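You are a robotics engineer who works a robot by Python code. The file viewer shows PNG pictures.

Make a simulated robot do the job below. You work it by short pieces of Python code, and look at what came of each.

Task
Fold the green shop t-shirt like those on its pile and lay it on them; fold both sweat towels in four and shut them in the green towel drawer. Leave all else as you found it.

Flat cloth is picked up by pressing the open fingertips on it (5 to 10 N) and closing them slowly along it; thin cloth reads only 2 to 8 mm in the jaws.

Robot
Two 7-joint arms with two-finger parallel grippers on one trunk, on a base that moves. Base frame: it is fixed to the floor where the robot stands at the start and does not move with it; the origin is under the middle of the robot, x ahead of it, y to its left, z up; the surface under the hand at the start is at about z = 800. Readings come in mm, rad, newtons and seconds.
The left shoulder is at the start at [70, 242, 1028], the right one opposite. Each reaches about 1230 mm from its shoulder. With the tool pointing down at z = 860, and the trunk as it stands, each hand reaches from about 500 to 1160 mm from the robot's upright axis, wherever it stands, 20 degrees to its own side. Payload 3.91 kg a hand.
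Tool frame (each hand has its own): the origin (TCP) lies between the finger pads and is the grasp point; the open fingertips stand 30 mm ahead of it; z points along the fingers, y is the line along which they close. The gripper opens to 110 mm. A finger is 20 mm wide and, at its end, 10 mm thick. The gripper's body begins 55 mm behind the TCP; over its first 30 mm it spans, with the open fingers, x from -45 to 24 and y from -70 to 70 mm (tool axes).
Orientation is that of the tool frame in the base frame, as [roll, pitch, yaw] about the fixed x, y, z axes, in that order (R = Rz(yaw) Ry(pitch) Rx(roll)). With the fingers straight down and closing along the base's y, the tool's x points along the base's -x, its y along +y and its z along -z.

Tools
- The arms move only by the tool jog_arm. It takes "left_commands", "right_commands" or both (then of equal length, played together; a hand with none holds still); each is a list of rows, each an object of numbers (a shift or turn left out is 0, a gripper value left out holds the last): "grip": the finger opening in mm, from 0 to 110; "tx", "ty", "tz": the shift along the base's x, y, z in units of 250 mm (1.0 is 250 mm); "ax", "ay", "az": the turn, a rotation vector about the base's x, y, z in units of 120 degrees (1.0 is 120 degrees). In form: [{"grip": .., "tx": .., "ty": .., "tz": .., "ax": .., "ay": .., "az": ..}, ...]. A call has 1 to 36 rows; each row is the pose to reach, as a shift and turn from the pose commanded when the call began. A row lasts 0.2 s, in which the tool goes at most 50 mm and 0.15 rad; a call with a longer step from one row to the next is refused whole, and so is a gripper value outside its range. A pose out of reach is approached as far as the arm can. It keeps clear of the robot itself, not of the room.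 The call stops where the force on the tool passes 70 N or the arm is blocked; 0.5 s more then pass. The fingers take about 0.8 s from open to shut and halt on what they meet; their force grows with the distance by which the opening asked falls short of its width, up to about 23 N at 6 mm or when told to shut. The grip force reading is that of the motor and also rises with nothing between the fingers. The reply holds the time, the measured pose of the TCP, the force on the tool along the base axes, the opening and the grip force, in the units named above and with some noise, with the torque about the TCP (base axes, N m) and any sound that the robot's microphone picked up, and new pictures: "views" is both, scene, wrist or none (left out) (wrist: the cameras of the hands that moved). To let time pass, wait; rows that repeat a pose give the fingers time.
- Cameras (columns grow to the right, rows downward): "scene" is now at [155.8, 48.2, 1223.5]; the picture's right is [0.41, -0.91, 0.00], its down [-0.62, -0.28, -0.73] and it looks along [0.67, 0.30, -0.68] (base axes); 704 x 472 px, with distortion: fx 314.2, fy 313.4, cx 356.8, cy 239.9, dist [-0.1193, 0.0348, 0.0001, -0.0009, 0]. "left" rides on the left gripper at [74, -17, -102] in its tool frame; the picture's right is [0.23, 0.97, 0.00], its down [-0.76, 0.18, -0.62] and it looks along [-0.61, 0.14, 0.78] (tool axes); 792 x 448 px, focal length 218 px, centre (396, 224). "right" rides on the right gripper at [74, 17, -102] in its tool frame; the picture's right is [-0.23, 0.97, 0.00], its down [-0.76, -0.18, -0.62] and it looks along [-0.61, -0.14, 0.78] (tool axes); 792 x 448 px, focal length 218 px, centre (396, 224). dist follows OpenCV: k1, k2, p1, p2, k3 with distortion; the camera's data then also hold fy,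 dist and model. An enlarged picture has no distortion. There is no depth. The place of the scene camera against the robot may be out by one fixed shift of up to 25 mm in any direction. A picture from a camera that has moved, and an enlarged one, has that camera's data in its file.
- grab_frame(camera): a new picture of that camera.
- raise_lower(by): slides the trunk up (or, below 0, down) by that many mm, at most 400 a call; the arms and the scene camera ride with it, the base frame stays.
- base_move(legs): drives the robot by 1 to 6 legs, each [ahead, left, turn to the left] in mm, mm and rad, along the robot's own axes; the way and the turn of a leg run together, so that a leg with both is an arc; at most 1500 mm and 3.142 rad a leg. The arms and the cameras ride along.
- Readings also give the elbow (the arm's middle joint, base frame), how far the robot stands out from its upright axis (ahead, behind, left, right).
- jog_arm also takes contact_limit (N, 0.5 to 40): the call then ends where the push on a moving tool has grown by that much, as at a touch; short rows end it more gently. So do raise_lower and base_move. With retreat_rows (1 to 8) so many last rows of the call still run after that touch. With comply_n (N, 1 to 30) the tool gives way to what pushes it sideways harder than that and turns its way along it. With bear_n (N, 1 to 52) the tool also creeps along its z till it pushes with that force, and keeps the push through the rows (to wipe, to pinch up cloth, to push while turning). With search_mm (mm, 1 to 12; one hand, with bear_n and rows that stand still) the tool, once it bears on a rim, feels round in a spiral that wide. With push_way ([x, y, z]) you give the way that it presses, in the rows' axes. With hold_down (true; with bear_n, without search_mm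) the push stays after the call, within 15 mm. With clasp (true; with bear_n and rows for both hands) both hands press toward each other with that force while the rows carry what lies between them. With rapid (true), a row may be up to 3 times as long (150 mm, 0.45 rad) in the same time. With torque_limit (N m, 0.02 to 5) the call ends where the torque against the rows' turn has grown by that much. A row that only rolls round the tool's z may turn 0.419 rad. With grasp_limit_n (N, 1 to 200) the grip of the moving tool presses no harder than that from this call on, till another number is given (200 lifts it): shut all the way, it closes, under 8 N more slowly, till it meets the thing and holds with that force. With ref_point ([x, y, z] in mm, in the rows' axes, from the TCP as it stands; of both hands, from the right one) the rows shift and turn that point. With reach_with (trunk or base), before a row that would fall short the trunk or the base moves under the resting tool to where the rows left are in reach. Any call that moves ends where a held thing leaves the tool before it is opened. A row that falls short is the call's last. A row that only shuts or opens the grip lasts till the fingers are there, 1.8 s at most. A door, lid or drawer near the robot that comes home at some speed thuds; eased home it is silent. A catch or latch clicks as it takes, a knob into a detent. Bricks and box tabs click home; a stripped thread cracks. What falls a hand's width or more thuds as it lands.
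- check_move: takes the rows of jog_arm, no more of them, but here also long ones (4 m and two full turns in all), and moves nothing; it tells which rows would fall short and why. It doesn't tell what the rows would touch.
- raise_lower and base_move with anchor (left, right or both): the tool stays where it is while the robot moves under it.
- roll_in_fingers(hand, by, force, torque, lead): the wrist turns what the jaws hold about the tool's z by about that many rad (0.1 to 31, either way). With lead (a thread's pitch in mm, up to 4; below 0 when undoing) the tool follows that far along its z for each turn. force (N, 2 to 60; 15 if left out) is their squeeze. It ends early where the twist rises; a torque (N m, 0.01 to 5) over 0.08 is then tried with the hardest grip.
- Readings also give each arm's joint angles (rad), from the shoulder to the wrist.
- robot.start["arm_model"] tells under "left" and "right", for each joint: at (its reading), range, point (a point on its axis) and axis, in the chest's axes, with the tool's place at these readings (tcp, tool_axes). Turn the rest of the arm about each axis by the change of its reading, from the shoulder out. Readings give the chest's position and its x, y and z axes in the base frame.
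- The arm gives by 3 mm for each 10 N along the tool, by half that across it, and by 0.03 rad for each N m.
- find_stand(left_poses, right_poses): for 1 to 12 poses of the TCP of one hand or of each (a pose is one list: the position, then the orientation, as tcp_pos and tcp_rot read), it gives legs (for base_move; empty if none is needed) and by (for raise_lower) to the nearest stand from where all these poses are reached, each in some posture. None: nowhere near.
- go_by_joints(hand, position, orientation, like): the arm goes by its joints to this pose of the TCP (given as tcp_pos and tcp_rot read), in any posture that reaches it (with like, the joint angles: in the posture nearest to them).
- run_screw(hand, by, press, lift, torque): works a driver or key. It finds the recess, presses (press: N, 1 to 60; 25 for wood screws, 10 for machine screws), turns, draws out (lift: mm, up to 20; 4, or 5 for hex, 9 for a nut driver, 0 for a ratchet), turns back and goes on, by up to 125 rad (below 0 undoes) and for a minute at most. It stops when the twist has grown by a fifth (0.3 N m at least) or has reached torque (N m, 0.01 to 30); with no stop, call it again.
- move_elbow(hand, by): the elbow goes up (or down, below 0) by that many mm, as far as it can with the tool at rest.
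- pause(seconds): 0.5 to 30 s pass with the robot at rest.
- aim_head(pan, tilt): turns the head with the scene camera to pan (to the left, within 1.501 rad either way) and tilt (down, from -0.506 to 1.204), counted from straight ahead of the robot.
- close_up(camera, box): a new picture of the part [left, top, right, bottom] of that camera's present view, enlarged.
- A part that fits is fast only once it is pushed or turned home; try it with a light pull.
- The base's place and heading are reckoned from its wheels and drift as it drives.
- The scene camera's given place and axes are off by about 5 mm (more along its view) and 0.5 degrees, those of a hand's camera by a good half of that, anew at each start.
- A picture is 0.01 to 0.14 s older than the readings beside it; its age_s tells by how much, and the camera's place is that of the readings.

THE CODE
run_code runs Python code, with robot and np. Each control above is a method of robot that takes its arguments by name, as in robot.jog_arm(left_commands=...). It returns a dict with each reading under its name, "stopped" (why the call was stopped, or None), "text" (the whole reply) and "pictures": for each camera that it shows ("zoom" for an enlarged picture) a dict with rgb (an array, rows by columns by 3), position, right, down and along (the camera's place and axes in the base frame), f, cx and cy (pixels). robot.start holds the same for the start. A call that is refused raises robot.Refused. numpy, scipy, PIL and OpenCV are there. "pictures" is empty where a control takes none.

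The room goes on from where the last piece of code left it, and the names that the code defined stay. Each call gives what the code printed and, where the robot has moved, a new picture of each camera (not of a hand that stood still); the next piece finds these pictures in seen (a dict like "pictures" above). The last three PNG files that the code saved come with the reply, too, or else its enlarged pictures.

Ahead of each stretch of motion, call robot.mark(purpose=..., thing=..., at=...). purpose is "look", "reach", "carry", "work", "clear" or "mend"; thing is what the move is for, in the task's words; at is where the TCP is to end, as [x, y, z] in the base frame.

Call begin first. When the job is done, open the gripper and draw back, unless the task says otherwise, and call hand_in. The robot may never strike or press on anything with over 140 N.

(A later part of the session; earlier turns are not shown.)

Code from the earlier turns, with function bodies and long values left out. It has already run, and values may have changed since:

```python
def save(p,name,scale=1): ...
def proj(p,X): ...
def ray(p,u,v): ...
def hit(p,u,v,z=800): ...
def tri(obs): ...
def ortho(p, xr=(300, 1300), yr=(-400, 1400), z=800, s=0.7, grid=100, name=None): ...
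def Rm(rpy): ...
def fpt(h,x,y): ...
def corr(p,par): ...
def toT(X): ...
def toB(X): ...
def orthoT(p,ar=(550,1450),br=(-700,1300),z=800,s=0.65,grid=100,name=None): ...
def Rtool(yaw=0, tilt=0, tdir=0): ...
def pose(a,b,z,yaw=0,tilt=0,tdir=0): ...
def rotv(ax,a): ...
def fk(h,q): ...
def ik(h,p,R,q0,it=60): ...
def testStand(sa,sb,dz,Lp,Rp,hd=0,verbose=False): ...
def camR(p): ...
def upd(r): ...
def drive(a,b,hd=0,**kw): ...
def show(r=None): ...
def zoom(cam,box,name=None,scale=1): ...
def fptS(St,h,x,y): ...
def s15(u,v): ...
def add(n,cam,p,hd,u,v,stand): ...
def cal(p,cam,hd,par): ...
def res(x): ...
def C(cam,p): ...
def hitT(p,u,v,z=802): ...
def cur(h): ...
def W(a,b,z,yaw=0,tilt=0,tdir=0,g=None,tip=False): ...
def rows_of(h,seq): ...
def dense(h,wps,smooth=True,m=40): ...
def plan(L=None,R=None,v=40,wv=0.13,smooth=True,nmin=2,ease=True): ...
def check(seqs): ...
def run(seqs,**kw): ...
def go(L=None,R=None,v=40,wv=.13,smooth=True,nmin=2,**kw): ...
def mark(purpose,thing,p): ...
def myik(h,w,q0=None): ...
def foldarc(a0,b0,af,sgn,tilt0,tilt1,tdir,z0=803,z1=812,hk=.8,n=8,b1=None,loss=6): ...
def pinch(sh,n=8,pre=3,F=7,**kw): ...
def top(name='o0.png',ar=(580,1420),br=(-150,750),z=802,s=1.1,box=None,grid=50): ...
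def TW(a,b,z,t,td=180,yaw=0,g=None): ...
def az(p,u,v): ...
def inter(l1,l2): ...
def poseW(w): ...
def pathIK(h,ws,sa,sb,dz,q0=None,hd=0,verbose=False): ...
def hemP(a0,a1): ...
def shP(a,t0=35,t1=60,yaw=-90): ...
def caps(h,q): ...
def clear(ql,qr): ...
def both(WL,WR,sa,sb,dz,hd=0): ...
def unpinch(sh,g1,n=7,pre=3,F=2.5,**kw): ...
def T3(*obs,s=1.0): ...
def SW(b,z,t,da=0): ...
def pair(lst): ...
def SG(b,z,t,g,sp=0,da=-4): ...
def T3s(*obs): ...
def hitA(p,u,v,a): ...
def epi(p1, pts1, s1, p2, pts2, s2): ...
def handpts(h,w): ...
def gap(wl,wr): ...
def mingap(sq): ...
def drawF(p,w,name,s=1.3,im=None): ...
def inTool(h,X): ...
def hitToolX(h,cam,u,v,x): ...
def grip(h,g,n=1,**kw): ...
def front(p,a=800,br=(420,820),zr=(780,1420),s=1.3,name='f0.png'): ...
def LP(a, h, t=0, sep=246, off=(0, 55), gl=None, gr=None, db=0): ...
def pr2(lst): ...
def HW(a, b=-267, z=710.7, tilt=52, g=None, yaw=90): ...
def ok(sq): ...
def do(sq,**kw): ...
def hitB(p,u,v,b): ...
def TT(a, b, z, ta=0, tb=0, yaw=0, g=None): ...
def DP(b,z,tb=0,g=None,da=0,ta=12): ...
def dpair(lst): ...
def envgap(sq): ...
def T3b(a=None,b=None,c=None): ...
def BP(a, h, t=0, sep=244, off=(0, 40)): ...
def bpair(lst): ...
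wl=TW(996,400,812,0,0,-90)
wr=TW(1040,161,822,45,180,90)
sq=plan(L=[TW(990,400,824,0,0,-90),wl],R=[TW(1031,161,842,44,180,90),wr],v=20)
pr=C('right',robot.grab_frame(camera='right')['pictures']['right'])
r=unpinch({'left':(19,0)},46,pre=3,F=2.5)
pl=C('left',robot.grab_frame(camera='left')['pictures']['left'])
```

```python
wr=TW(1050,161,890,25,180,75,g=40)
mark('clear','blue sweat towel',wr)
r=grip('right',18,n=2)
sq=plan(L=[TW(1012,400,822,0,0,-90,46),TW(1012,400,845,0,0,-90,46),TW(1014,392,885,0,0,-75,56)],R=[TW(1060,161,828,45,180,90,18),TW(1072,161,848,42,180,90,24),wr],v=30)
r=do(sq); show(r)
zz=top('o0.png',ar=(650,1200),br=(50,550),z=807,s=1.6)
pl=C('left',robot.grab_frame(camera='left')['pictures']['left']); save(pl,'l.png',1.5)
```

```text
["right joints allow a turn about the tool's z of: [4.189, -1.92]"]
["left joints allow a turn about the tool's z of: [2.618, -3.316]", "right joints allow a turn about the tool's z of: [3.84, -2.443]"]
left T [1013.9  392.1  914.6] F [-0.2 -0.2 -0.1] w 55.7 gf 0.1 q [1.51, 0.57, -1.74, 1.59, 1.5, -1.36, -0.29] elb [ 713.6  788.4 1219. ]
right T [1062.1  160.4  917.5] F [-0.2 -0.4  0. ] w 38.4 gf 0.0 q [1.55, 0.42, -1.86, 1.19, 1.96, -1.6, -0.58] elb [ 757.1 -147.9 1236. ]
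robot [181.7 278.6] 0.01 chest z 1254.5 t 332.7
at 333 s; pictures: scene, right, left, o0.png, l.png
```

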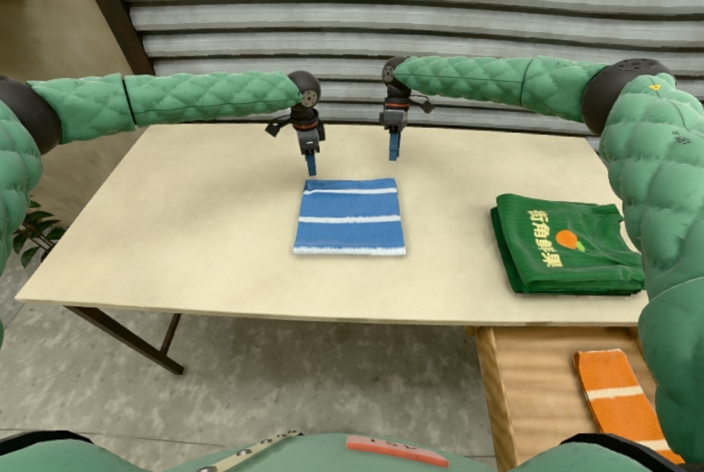

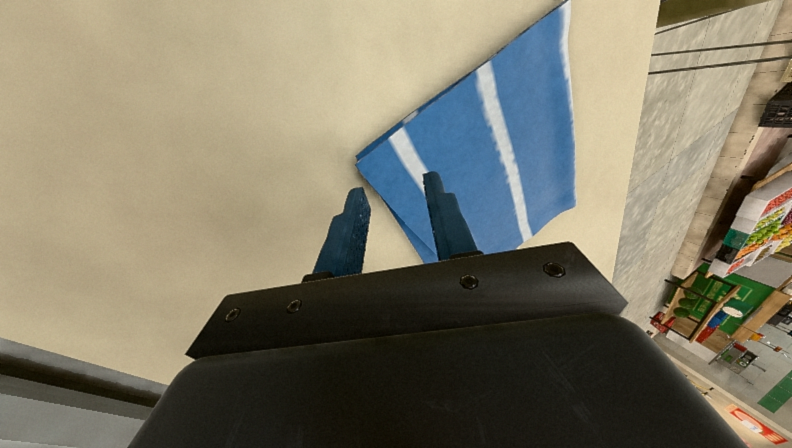

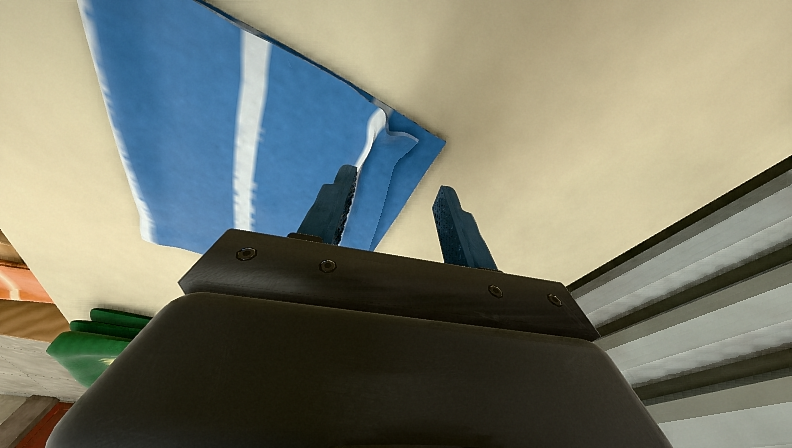

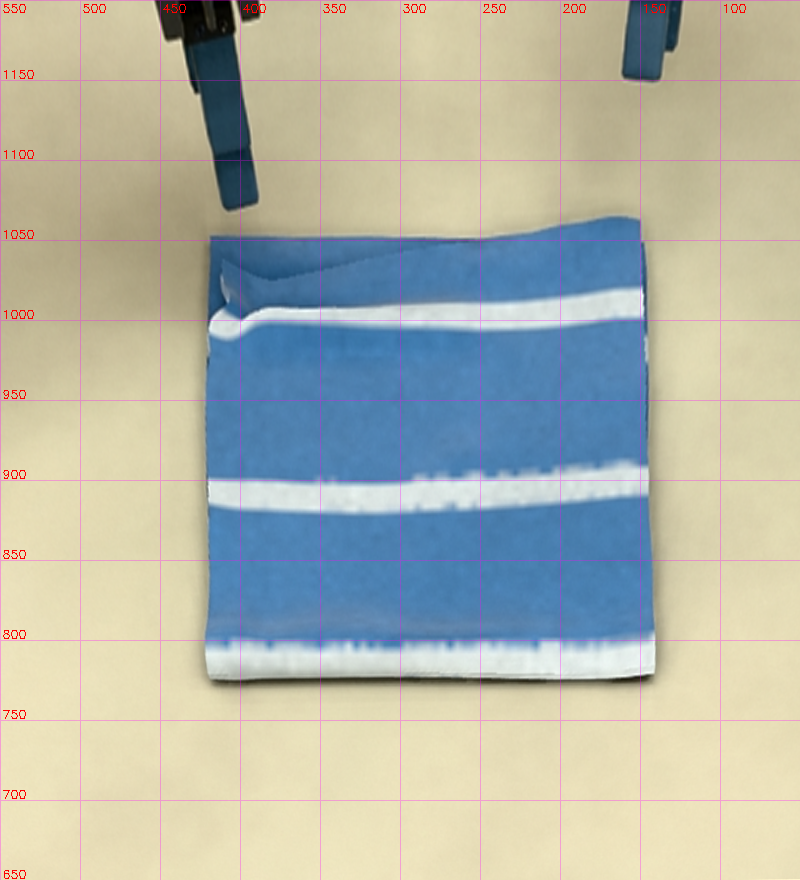

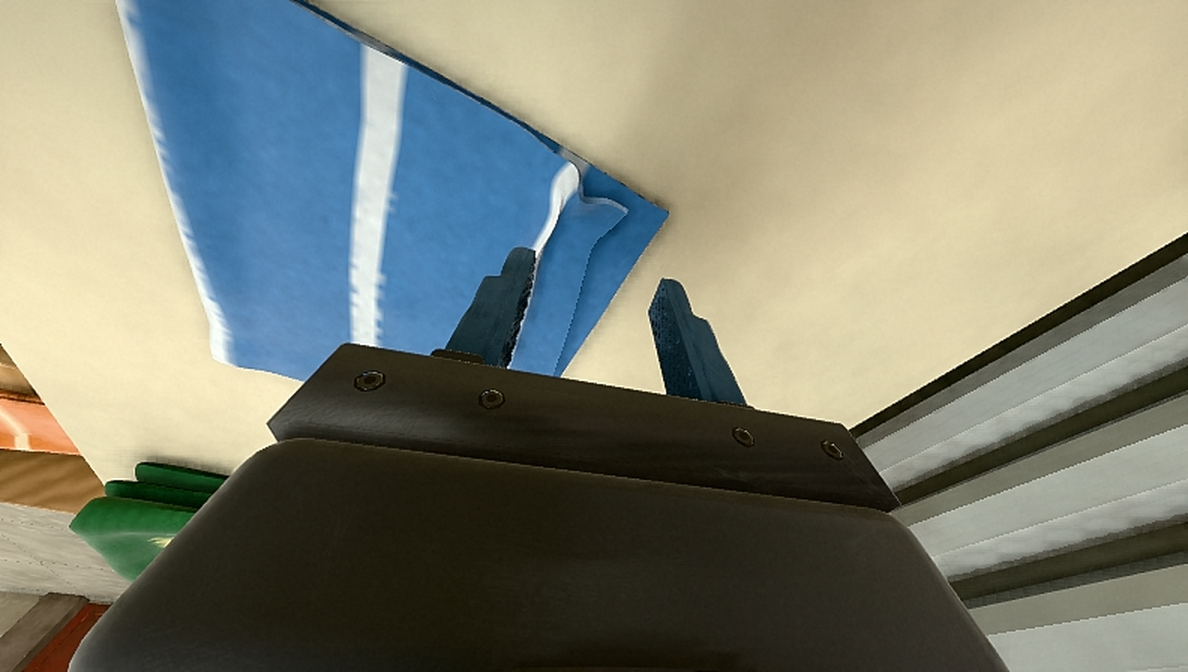

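```python
zl=C('left',zoom('left',[320,70,480,200],'zl.png',1.3))
zs=C('scene',zoom('scene',[290,165,360,215],'zs.png',1.3))
zr=C('right',zoom('right',[330,100,480,270],'zr.png',1.3))
print(zl['rgb'].shape,zs['rgb'].shape)
```

```text
(448, 792, 3) (474, 704, 3)
at 333 s; pictures: zl.png, zs.png, zr.png
```

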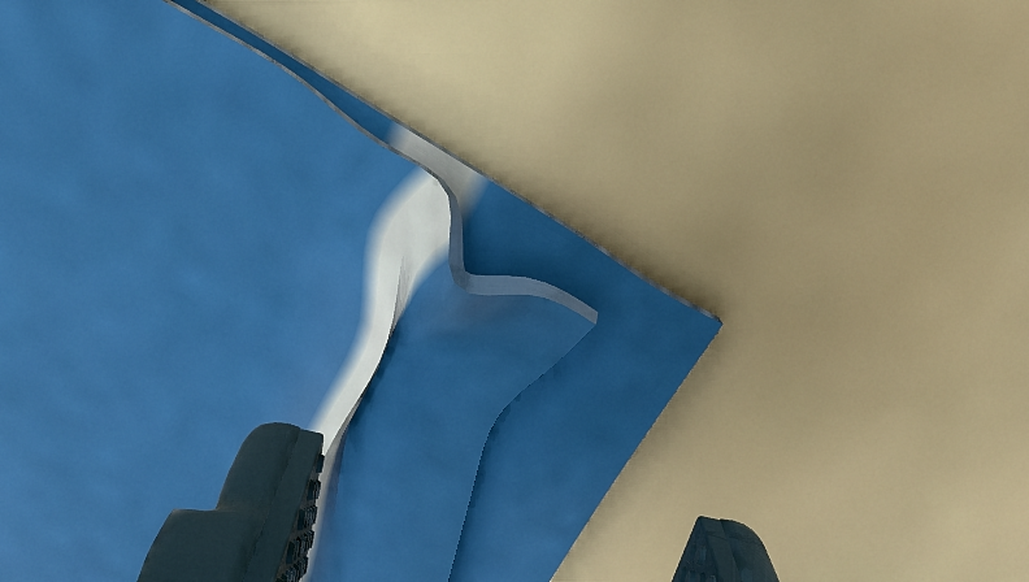

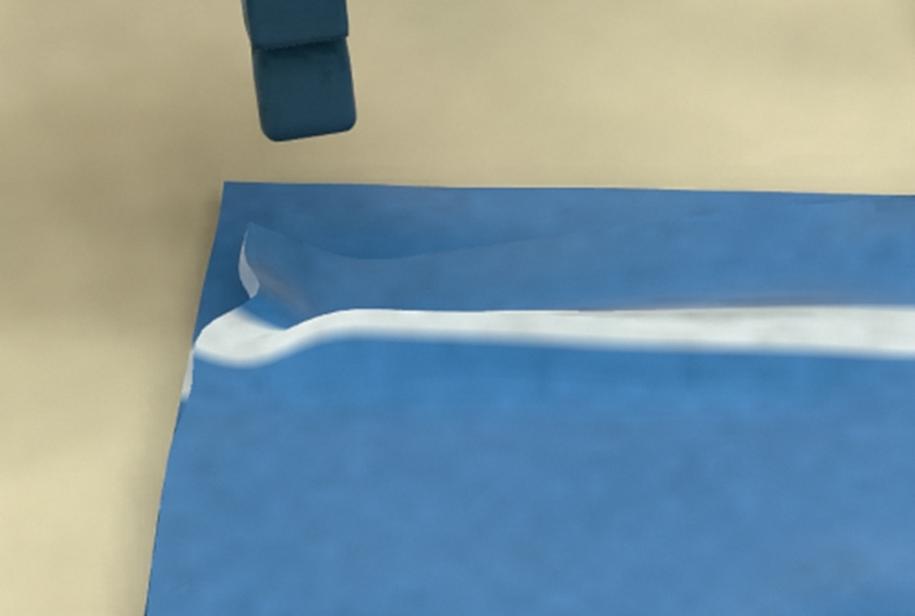

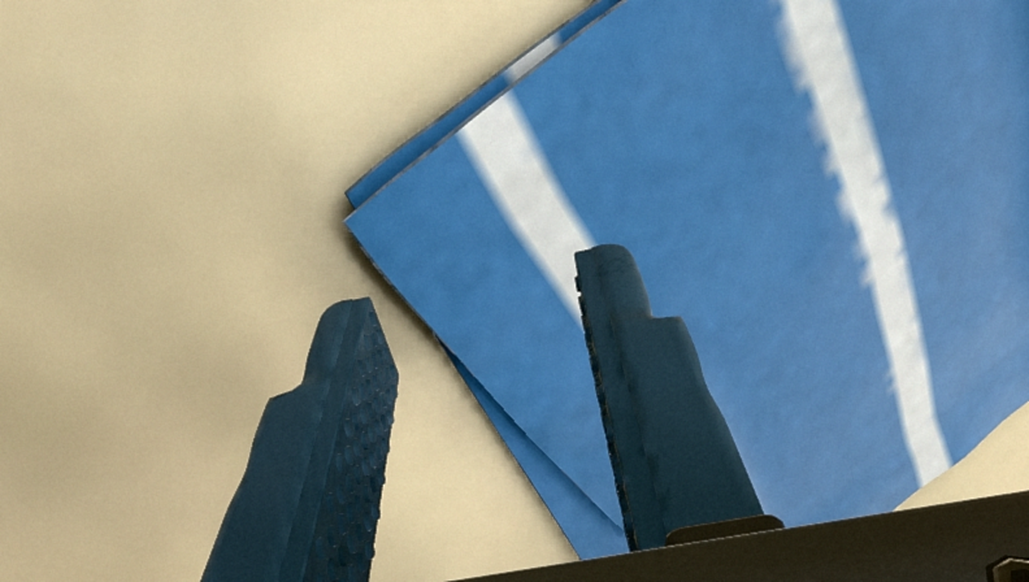

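```python
wl=TW(990,386,813,0,0,-90,43)
mark('mend','blue sweat towel',wl)
sq=plan(L=[TW(1000,389,860,0,0,-84,48),TW(990,386,832,0,0,-90,43),wl],R=[TW(980,175,900,14,180,50,52),TW(880,215,900,4,180,20,64),TW(815,262,890,0,0,0,70)],v=40)
print(mingap(sq))
r=do(sq); show(r)
zl=C('left',zoom('left',[290,120,490,260],'zl.png',1.3))
```

```text
53
["left joints allow a turn about the tool's z of: [2.443, -3.491]", "right joints allow a turn about the tool's z of: [1.571, -4.363]"]
left T [990.  385.9 843.5] F [-0.2 -0.   0. ] w 42.9 gf 0.0 q [1.43, 0.56, -1.77, 1.6, 1.44, -1.3, -0.5] elb [ 711.4  784.9 1181. ]
right T [814.9 261.6 920. ] F [-0.1 -0.3  0. ] w 70.4 gf 0.1 q [1.72, 0.52, -2.02, 2.02, 1.52, -1.18, 1.5] elb [ 734.5 -195.1 1310. ]
robot [181.7 278.6] 0.01 chest z 1253.4 t 336.0
at 336 s; pictures: scene, right, left, zl.png
```

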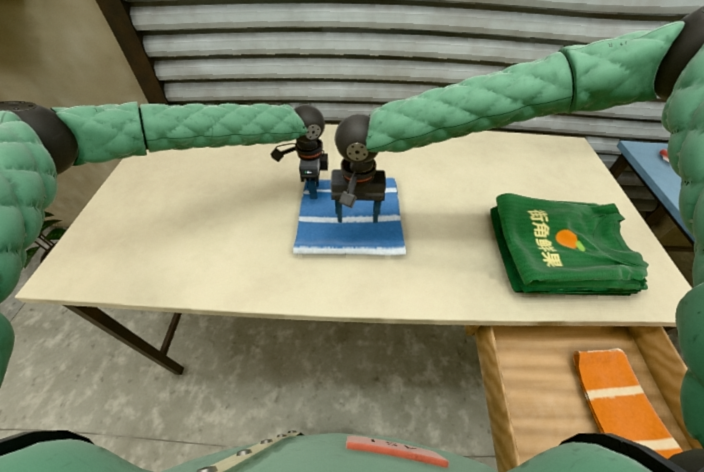

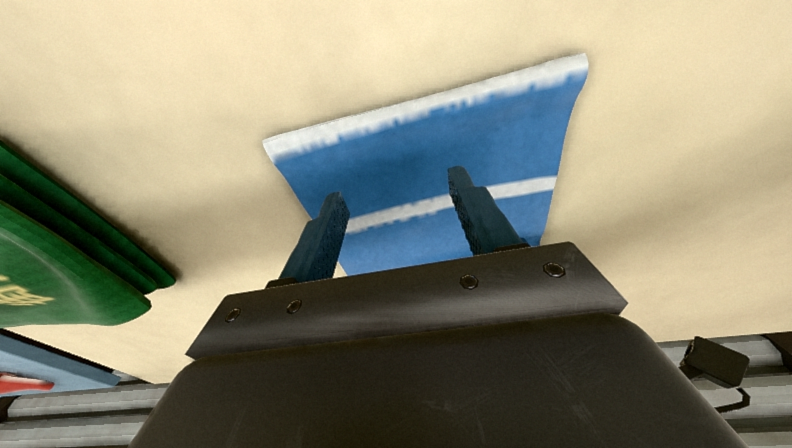

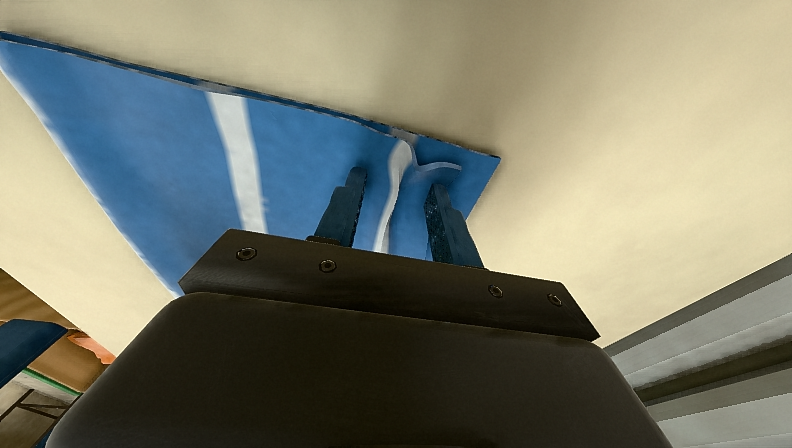

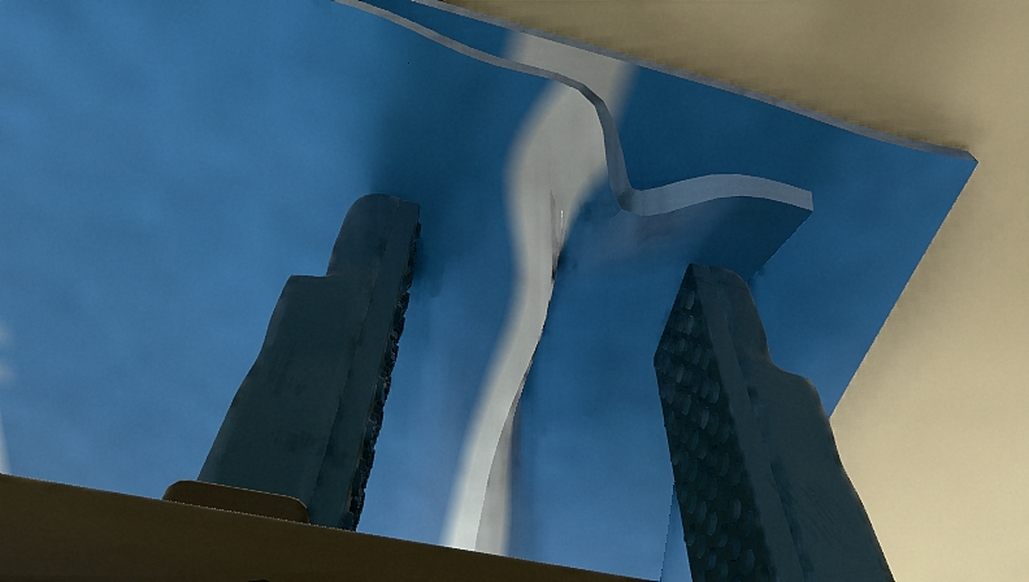

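```python
mark('mend','blue sweat towel',TW(1000,386,806,0,0,-90))
r=run(plan(L=[TW(987,386,807.5,0,0,-90,43)],v=10)); show(r)
r=unpinch({'left':(14,0)},71,n=7,pre=3,F=3); show(r)
zl=C('left',zoom('left',[290,120,490,260],'zl.png',1.3))
zz=top('o0.png',ar=(650,1200),br=(50,550),z=807,s=1.6)
```

```text
["left joints allow a turn about the tool's z of: [2.443, -3.491]"]
left T [987.2 385.9 838.2] F [ 1.  -0.   3.1] w 42.9 gf 0.1 q [1.44, 0.56, -1.79, 1.61, 1.43, -1.28, -0.5] elb [ 711.4  784.9 1183. ]
right T [814.9 261.6 919.9] F [-0.1 -0.4 -0.1] w 70.4 gf 0.1 q [1.72, 0.52, -2.02, 2.02, 1.52, -1.18, 1.5] elb [ 734.5 -195.1 1310. ]
robot [181.7 278.6] 0.01 chest z 1253.1 t 337.1
["left joints allow a turn about the tool's z of: [2.443, -3.491]"]
left T [1000.6  385.8  837.7] F [-1.   0.2  2. ] w 71.4 gf 0.7 q [1.44, 0.55, -1.78, 1.57, 1.44, -1.28, -0.54] elb [ 714.7  778.6 1181. ]
right T [814.9 261.5 920. ] F [-0.1 -0.3 -0.1] w 70.4 gf 0.1 q [1.72, 0.52, -2.02, 2.02, 1.52, -1.18, 1.5] elb [ 734.2 -196.2 1310. ]
robot [181.7 278.6] 0.01 chest z 1253.1 t 339.6
at 340 s; pictures: scene, left, zl.png, o0.png
```

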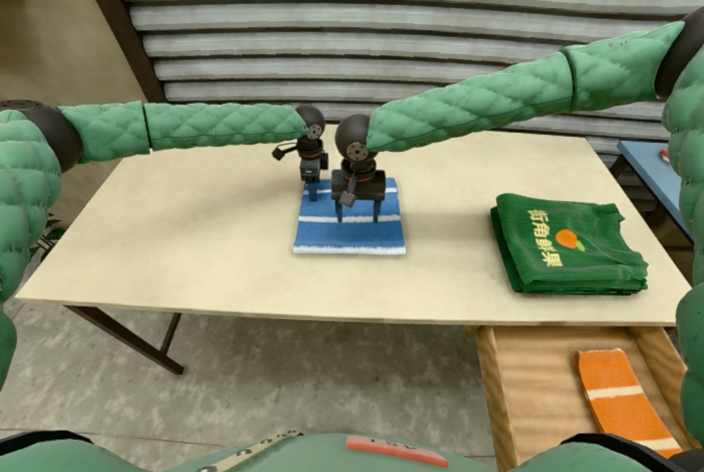

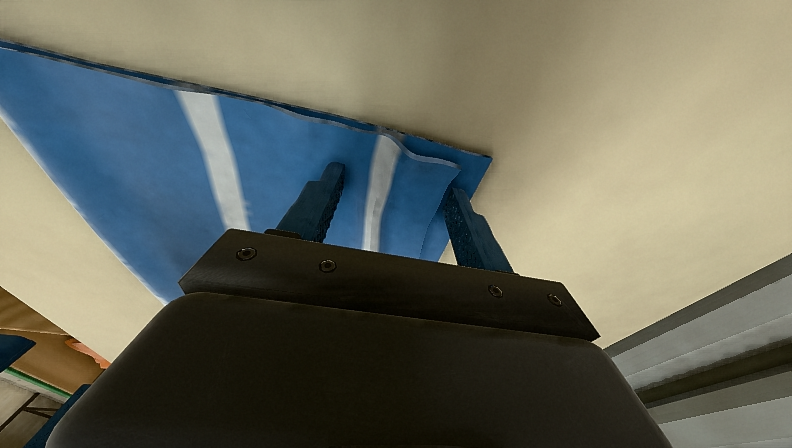

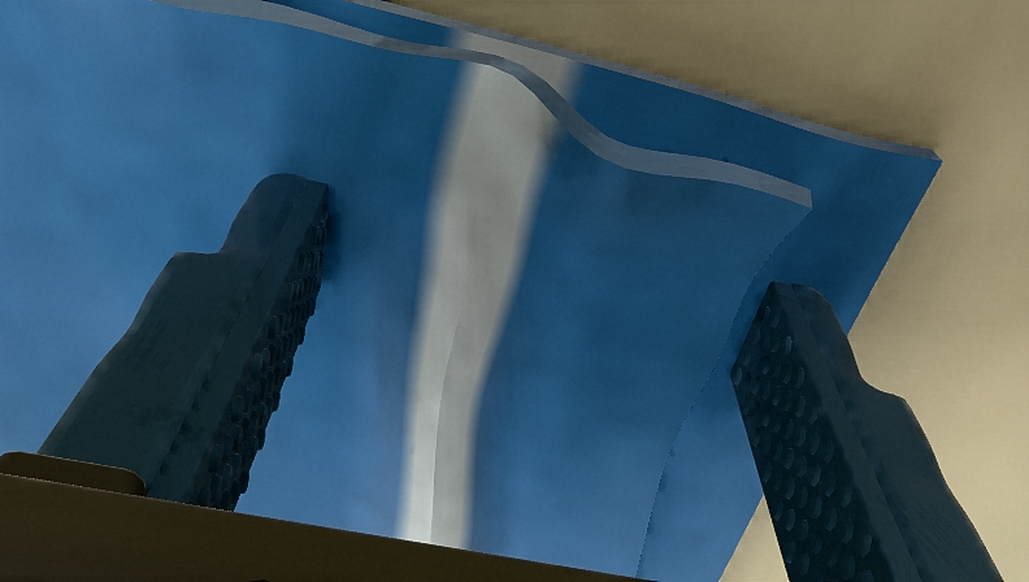

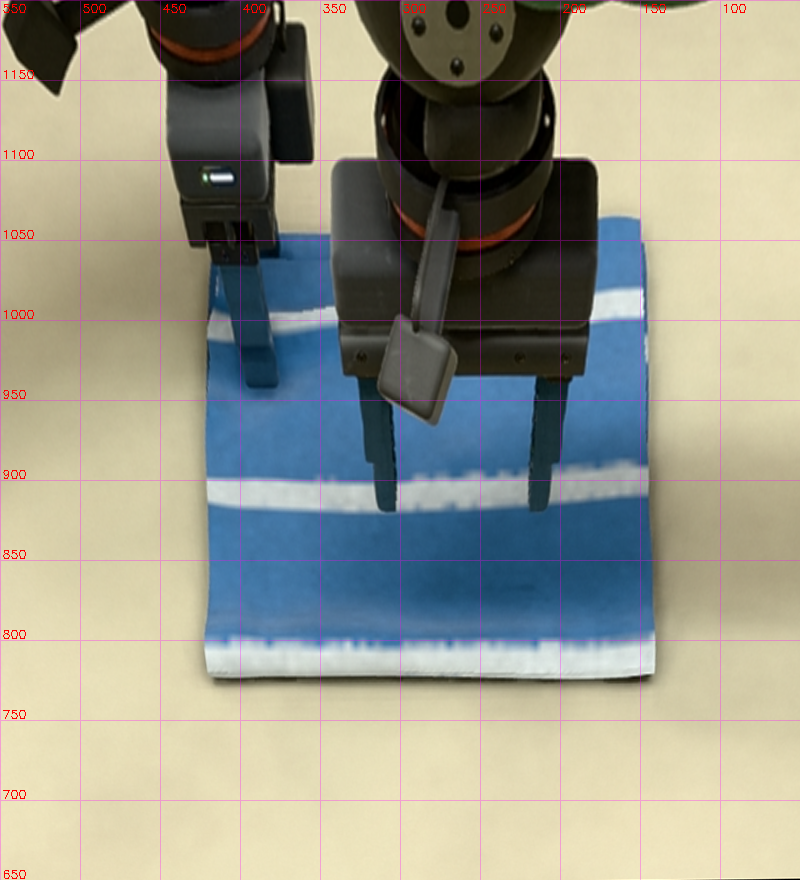

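```python
wl=TW(1017,282,816,0,0,0,70); wr=TW(803,282,818,0,0,0,70)
mark('reach','blue sweat towel',wl)
sq=plan(L=[TW(1001,383,835,0,0,-88,71),TW(1012,330,856,0,0,-45,70),TW(1017,285,840,0,0,-4,70),wl],R=[TW(812,268,880,0,0,0,70),TW(806,277,862,0,0,0,70),TW(803,282,840,0,0,0,70),wr],v=40)
print(mingap(sq))
r=do(sq); show(r)
zz=top('o0.png',ar=(650,1200),br=(50,550),z=807,s=1.6)
```

```text
55
["left joints allow a turn about the tool's z of: [4.014, -1.92]", "right joints allow a turn about the tool's z of: [1.396, -4.538]"]
left T [1017.4  282.1  845. ] F [ 0.   0.  -0.3] w 71.0 gf 0.0 q [1.41, 0.38, -1.73, 1.45, 1.43, -1.34, 1.1] elb [ 749.1  693.  1164. ]
right T [804.2 283.2 847.8] F [-0.5  0.2  0.3] w 70.4 gf 0.0 q [1.63, 0.45, -2.07, 1.98, 1.41, -1.12, 1.57] elb [ 750.9 -163.7 1268. ]
robot [181.7 278.6] 0.01 chest z 1253.2 t 343.7
at 344 s; pictures: scene, right, left, o0.png
```

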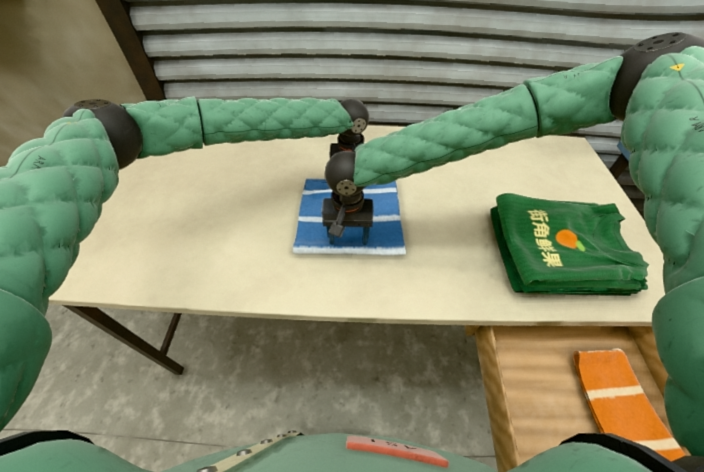

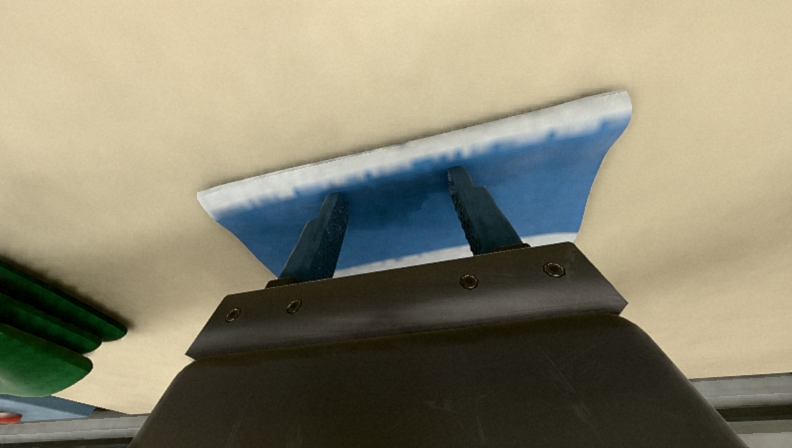

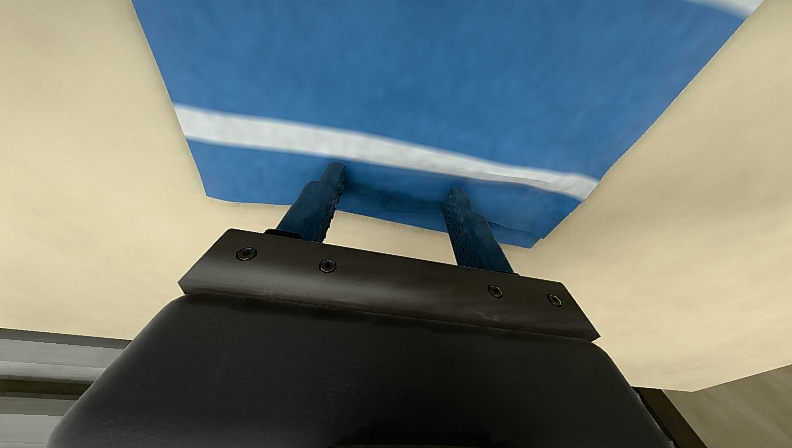

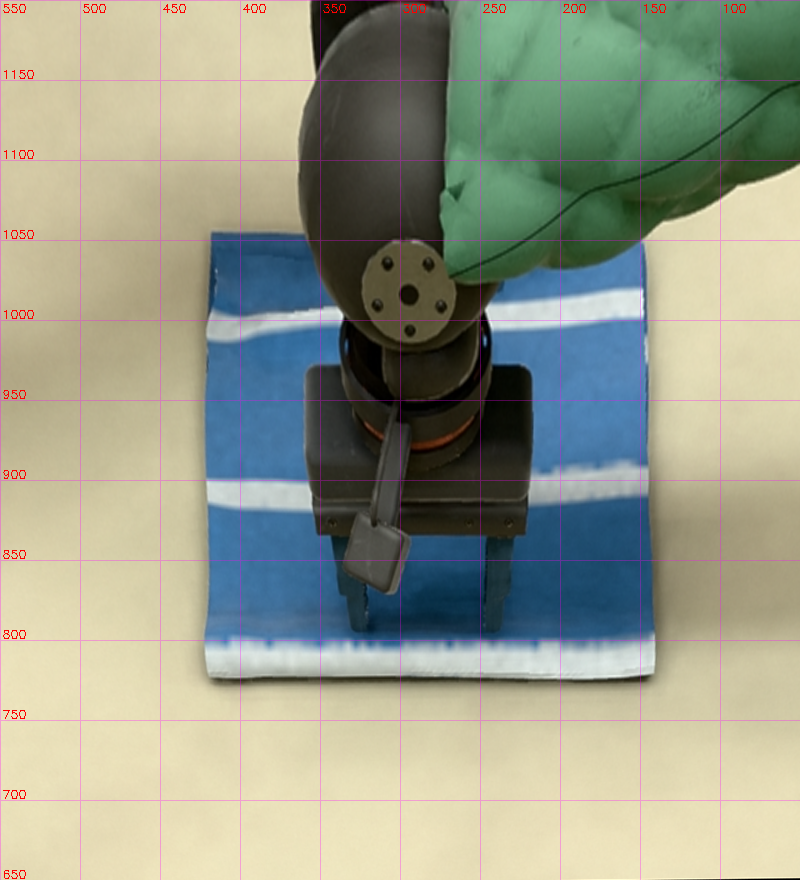

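```python
pl=C('left',seen['left']); pr=C('right',seen['right'])
print('far R',hitT(pl,206,197,808),'far L',hitT(pl,531,247,803),'L edge',hitT(pl,680,101,806),'R edge',hitT(pl,160,65,806))
print('near R',hitT(pr,198,194,810),'near L',hitT(pr,630,96,810))
```

```text
far R [1060.4  146.7  808. ] far L [1056.1  421.5  803. ] L edge [929.3 430.5 806. ] R edge [978.9 145.9 806. ]
near R [776.4 141.  810. ] near L [779.9 422.  810. ]
at 344 s; pictures: none, as the robot has not moved
```

```python
mark('reach','blue sweat towel',TW(1017,282,803,0,0,0))
r=pinch({'left':(0,0),'right':(0,0)},pre=4,F=8,n=10); show(r)
zl=zoom('left',[290,120,490,260],'zl.png',1.0); zr=zoom('right',[290,120,490,260],'zr.png',1.0)
```

```text
["left joints allow a turn about the tool's z of: [4.014, -1.92]", "right joints allow a turn about the tool's z of: [1.396, -4.538]"]
left T [1018.   281.8  837.8] F [-1.6 -0.4  8. ] w 10.6 gf 23.0 q [1.39, 0.38, -1.72, 1.44, 1.42, -1.34, 1.08] elb [ 748.8  692.  1156. ]
right T [804.1 283.2 838. ] F [ 1.1 -1.   8.1] w 9.9 gf 20.9 q [1.61, 0.45, -2.07, 1.97, 1.39, -1.12, 1.57] elb [ 751.2 -162.8 1259. ]
robot [181.7 278.6] 0.01 chest z 1253.4 t 349.9
at 350 s; pictures: scene, right, left, zl.png, zr.png
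```

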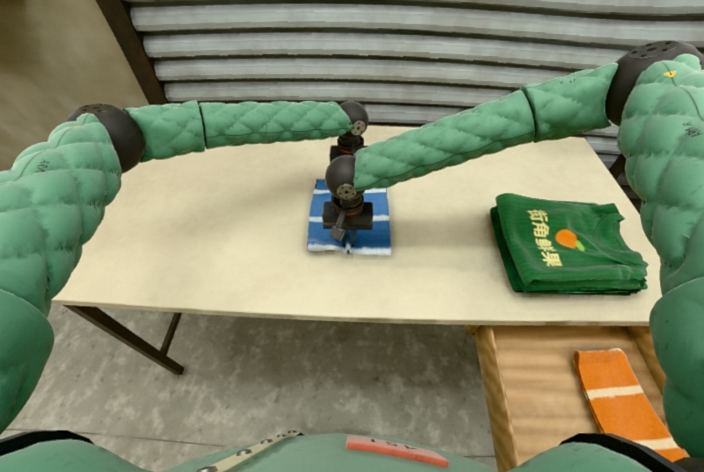

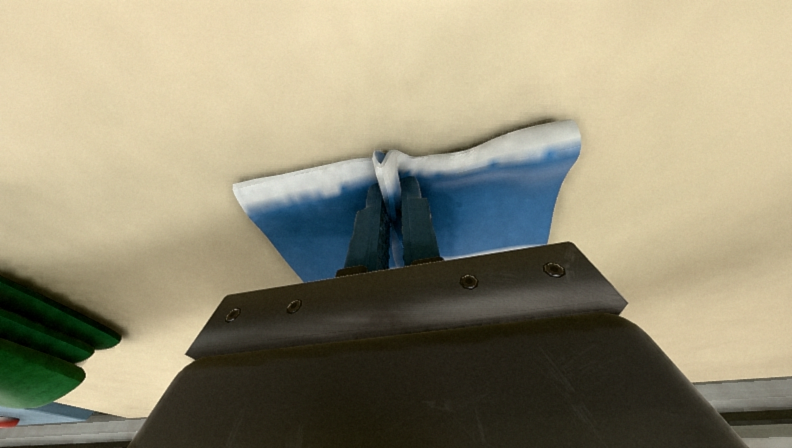

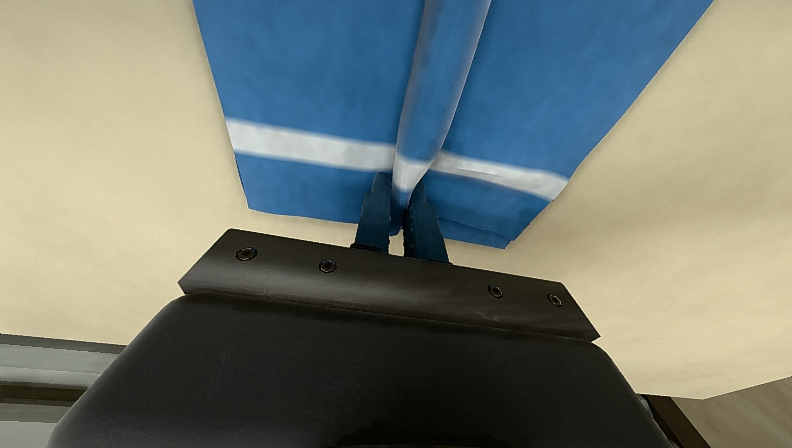

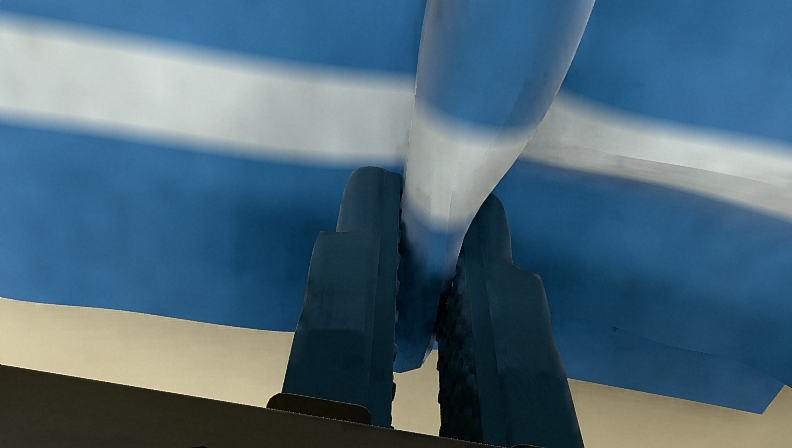

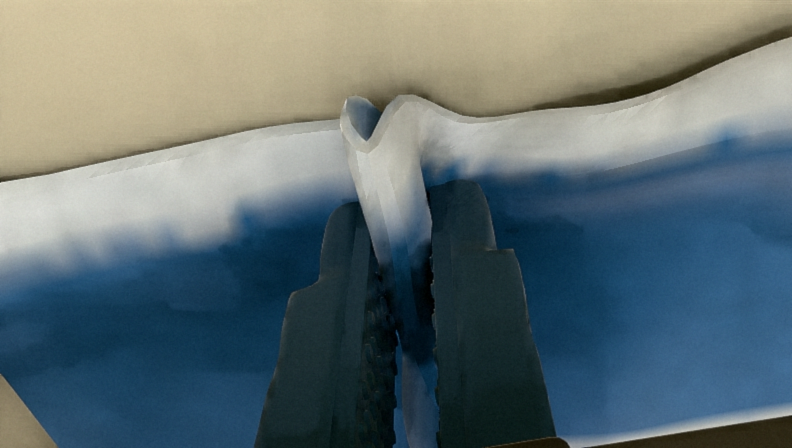

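```python
wl=TW(1017,282,1030,0,0,0); wr=TW(803,282,1030,0,0,0)
mark('work','blue sweat towel',wl)
r=do(plan(L=[TW(1018,282,880,0,0,0),wl],R=[TW(803,283,880,0,0,0),wr],v=30)); show(r)
zs=C('scene',zoom('scene',[270,100,430,290],'zs.png',1.3))
import linecache
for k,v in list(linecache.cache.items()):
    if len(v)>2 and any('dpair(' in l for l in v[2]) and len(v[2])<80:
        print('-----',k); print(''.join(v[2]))
```

```text
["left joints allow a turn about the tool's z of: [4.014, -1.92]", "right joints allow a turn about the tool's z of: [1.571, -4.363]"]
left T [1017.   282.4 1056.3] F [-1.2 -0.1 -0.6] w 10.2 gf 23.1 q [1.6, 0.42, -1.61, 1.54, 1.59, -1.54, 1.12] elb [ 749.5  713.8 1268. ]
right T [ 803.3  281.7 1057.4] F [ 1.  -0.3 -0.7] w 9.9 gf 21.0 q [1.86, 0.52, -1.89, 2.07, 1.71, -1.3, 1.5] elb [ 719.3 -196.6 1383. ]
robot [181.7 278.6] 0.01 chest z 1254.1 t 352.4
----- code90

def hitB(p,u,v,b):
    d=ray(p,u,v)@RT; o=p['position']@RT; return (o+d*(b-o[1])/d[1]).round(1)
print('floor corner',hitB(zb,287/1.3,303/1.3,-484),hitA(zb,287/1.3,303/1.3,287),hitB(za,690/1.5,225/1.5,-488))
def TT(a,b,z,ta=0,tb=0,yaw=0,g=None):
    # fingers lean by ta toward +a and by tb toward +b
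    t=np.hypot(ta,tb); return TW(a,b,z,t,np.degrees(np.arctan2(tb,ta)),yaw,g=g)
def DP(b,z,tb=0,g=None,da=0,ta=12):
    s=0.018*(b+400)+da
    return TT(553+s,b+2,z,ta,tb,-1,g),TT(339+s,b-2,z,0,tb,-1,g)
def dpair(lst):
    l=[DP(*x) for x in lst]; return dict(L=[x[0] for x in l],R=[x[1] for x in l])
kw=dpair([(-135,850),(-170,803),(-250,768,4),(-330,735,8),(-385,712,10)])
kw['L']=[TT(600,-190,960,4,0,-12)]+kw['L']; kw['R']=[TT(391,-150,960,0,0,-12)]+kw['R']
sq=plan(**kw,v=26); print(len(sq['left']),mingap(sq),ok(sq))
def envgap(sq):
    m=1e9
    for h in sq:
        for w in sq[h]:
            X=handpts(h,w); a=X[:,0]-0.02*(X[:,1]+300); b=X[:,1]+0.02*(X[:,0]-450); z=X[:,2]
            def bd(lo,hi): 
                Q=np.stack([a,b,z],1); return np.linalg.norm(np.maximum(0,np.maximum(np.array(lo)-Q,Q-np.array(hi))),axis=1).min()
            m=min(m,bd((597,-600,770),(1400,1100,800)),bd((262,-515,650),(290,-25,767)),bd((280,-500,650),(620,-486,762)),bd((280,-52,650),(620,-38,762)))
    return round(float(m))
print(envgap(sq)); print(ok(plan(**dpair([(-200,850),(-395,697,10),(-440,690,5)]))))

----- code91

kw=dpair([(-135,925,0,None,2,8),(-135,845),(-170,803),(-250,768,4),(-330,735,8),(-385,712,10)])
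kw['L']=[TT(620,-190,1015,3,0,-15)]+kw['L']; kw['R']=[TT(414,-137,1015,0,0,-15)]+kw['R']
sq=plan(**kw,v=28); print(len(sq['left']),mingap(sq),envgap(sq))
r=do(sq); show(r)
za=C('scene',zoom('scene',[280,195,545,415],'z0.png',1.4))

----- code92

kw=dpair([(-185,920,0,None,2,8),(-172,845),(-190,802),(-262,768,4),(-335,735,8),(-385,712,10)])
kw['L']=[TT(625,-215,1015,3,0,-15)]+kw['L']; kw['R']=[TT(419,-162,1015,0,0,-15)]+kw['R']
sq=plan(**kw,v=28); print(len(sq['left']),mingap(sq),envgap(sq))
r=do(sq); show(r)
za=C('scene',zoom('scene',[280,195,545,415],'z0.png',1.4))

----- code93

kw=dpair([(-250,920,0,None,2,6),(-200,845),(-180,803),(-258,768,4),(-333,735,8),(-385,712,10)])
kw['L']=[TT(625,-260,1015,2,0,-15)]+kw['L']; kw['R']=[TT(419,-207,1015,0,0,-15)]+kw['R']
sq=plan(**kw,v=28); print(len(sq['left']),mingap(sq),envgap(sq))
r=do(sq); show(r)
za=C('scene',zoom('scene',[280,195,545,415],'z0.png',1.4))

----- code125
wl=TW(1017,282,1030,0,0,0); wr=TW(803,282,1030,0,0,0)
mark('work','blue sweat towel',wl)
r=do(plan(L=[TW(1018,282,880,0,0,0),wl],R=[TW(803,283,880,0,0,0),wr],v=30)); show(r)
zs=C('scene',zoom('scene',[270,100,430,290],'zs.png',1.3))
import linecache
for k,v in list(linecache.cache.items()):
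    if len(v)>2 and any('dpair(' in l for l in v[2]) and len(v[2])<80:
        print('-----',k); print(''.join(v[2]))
at 353 s; pictures: scene, right, left, zs.png
```

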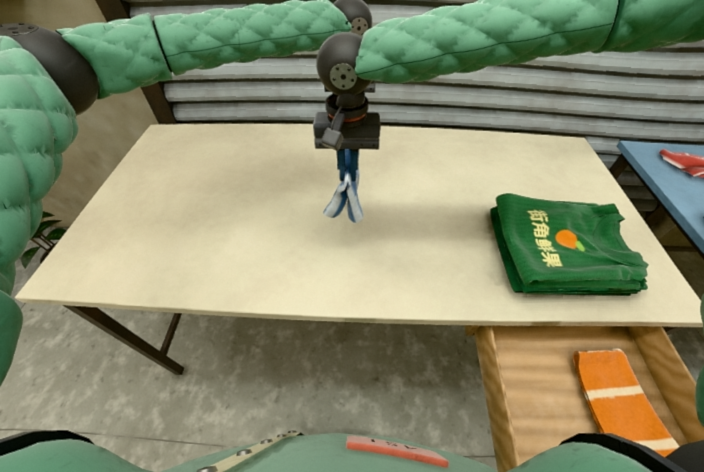

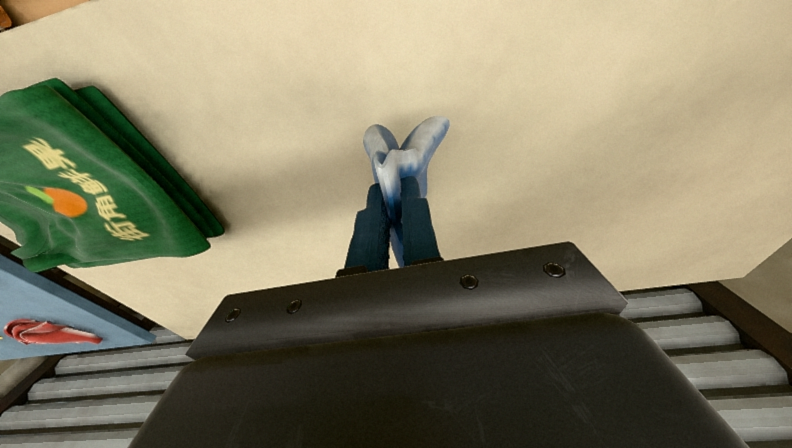

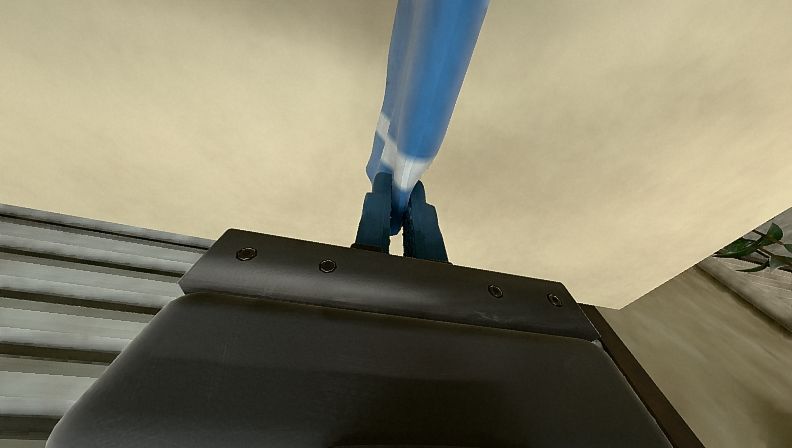

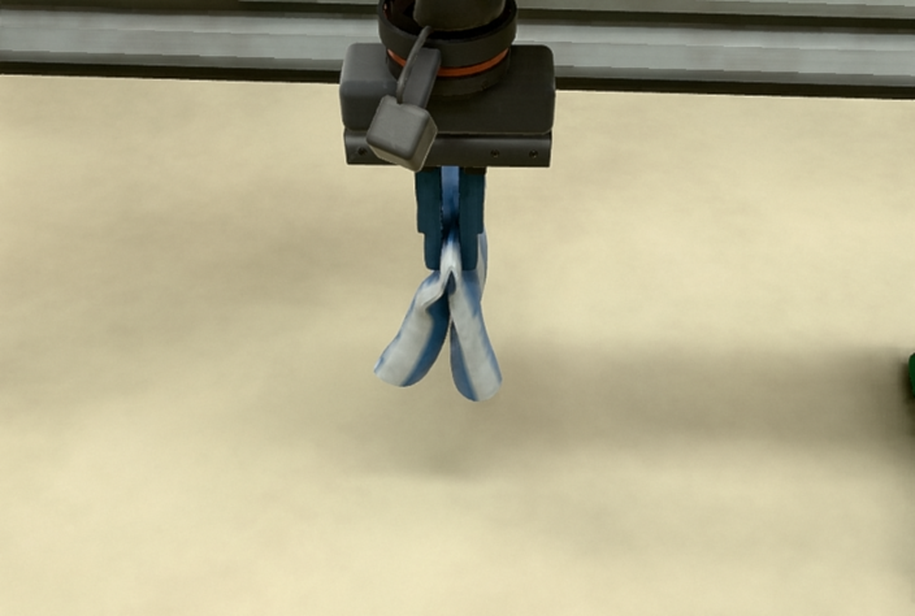

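```python
kw=dpair([(-103,920,0,None,-7,6),(-103,845,0,None,-9),(-108,803,0,None,-9),(-170,768,4,None,-7),(-215,735,8,None,-4),(-245,712,10,None,-2),(-280,697,0,None,0)])
for st in [(40,290),(30,310),(40,270)]:
    print(st,both(kw['L'],kw['R'],st[0],st[1],227,-0.5))
mark('carry','blue sweat towel, folded in four, to the green towel drawer',kw['L'][-1])
r=drive(40,295,-0.5); show(r)
```

```text
(40, 290) [(0, 14, 37), (0, 0, 37), (0, 0, 37), (0, 0, 37), (0, 0, 37), (0, 0, 37), (0, 0, 37)]
(30, 310) [(0, 0, 49), (0, 0, 37), (0, 0, 37), (0, 0, 37), (0, 0, 37), (0, 0, 37), (0, 0, 37)]
(40, 270) [(0, 20, 31), (0, 0, 37), (0, 0, 37), (0, 0, 37), (0, 0, 37), (0, 0, 37), (0, 0, 37)]
left T [ 770.8 -116.6 1053.9] F [-1.1  0.6 -0.3] w 9.9 gf 21.8 q [1.6, 0.42, -1.61, 1.54, 1.58, -1.54, 1.12] elb [ 747.3  390.  1267. ]
right T [ 584.4  -12.5 1055.1] F [ 0.7 -0.2  0. ] w 9.6 gf 20.0 q [1.86, 0.52, -1.89, 2.07, 1.71, -1.3, 1.5] elb [ 273.6 -387.3 1382. ]
robot [ 31.9 296.4] -0.509 chest z 1254.0 t 355.1
at 355 s; pictures: scene, right, left
```

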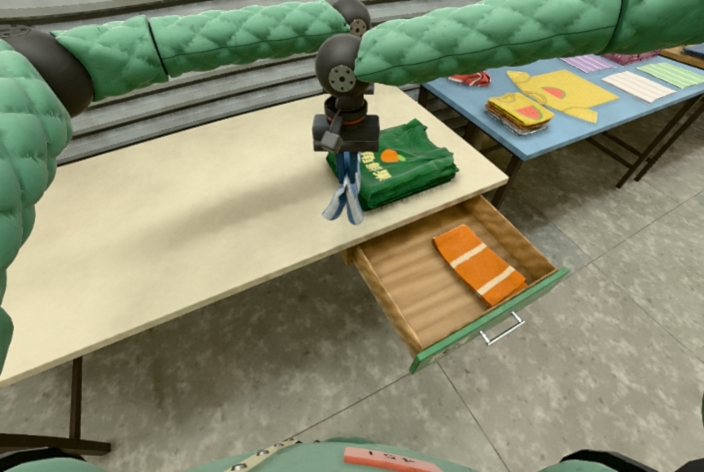

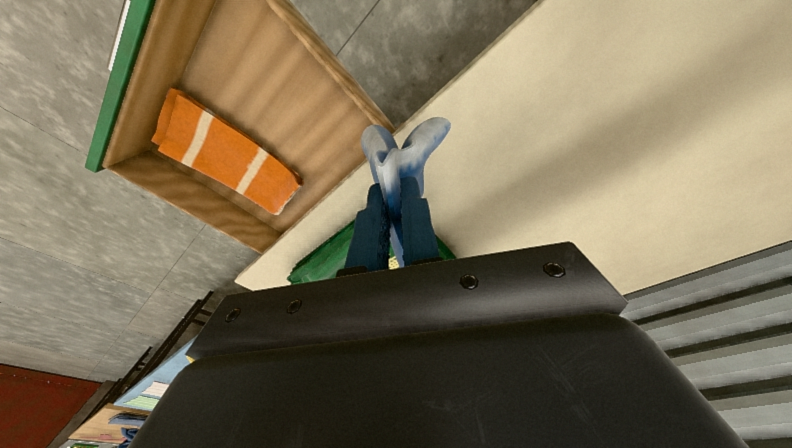

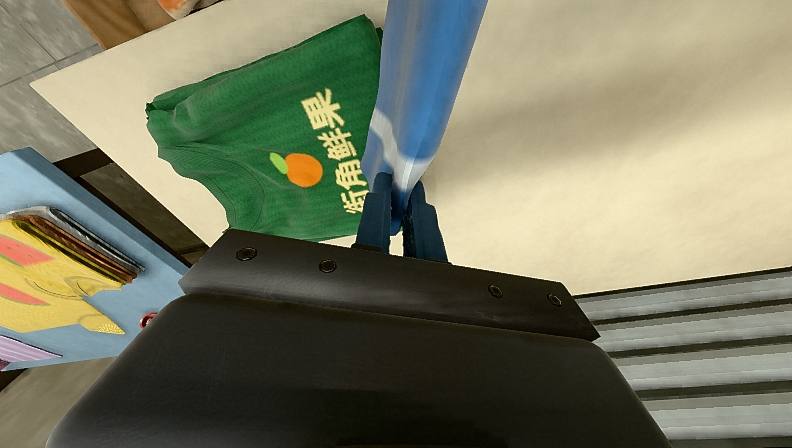

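```python
za=C('scene',zoom('scene',[325,180,585,385],'z0.png',1.5))
orthoT(za,(180,720),(-580,60),763,1.5,50,'o0.png')
orthoT(za,(180,720),(-580,60),672,1.5,50,'o1.png')
```

```text
at 357 s; pictures: z0.png, o0.png, o1.png
```

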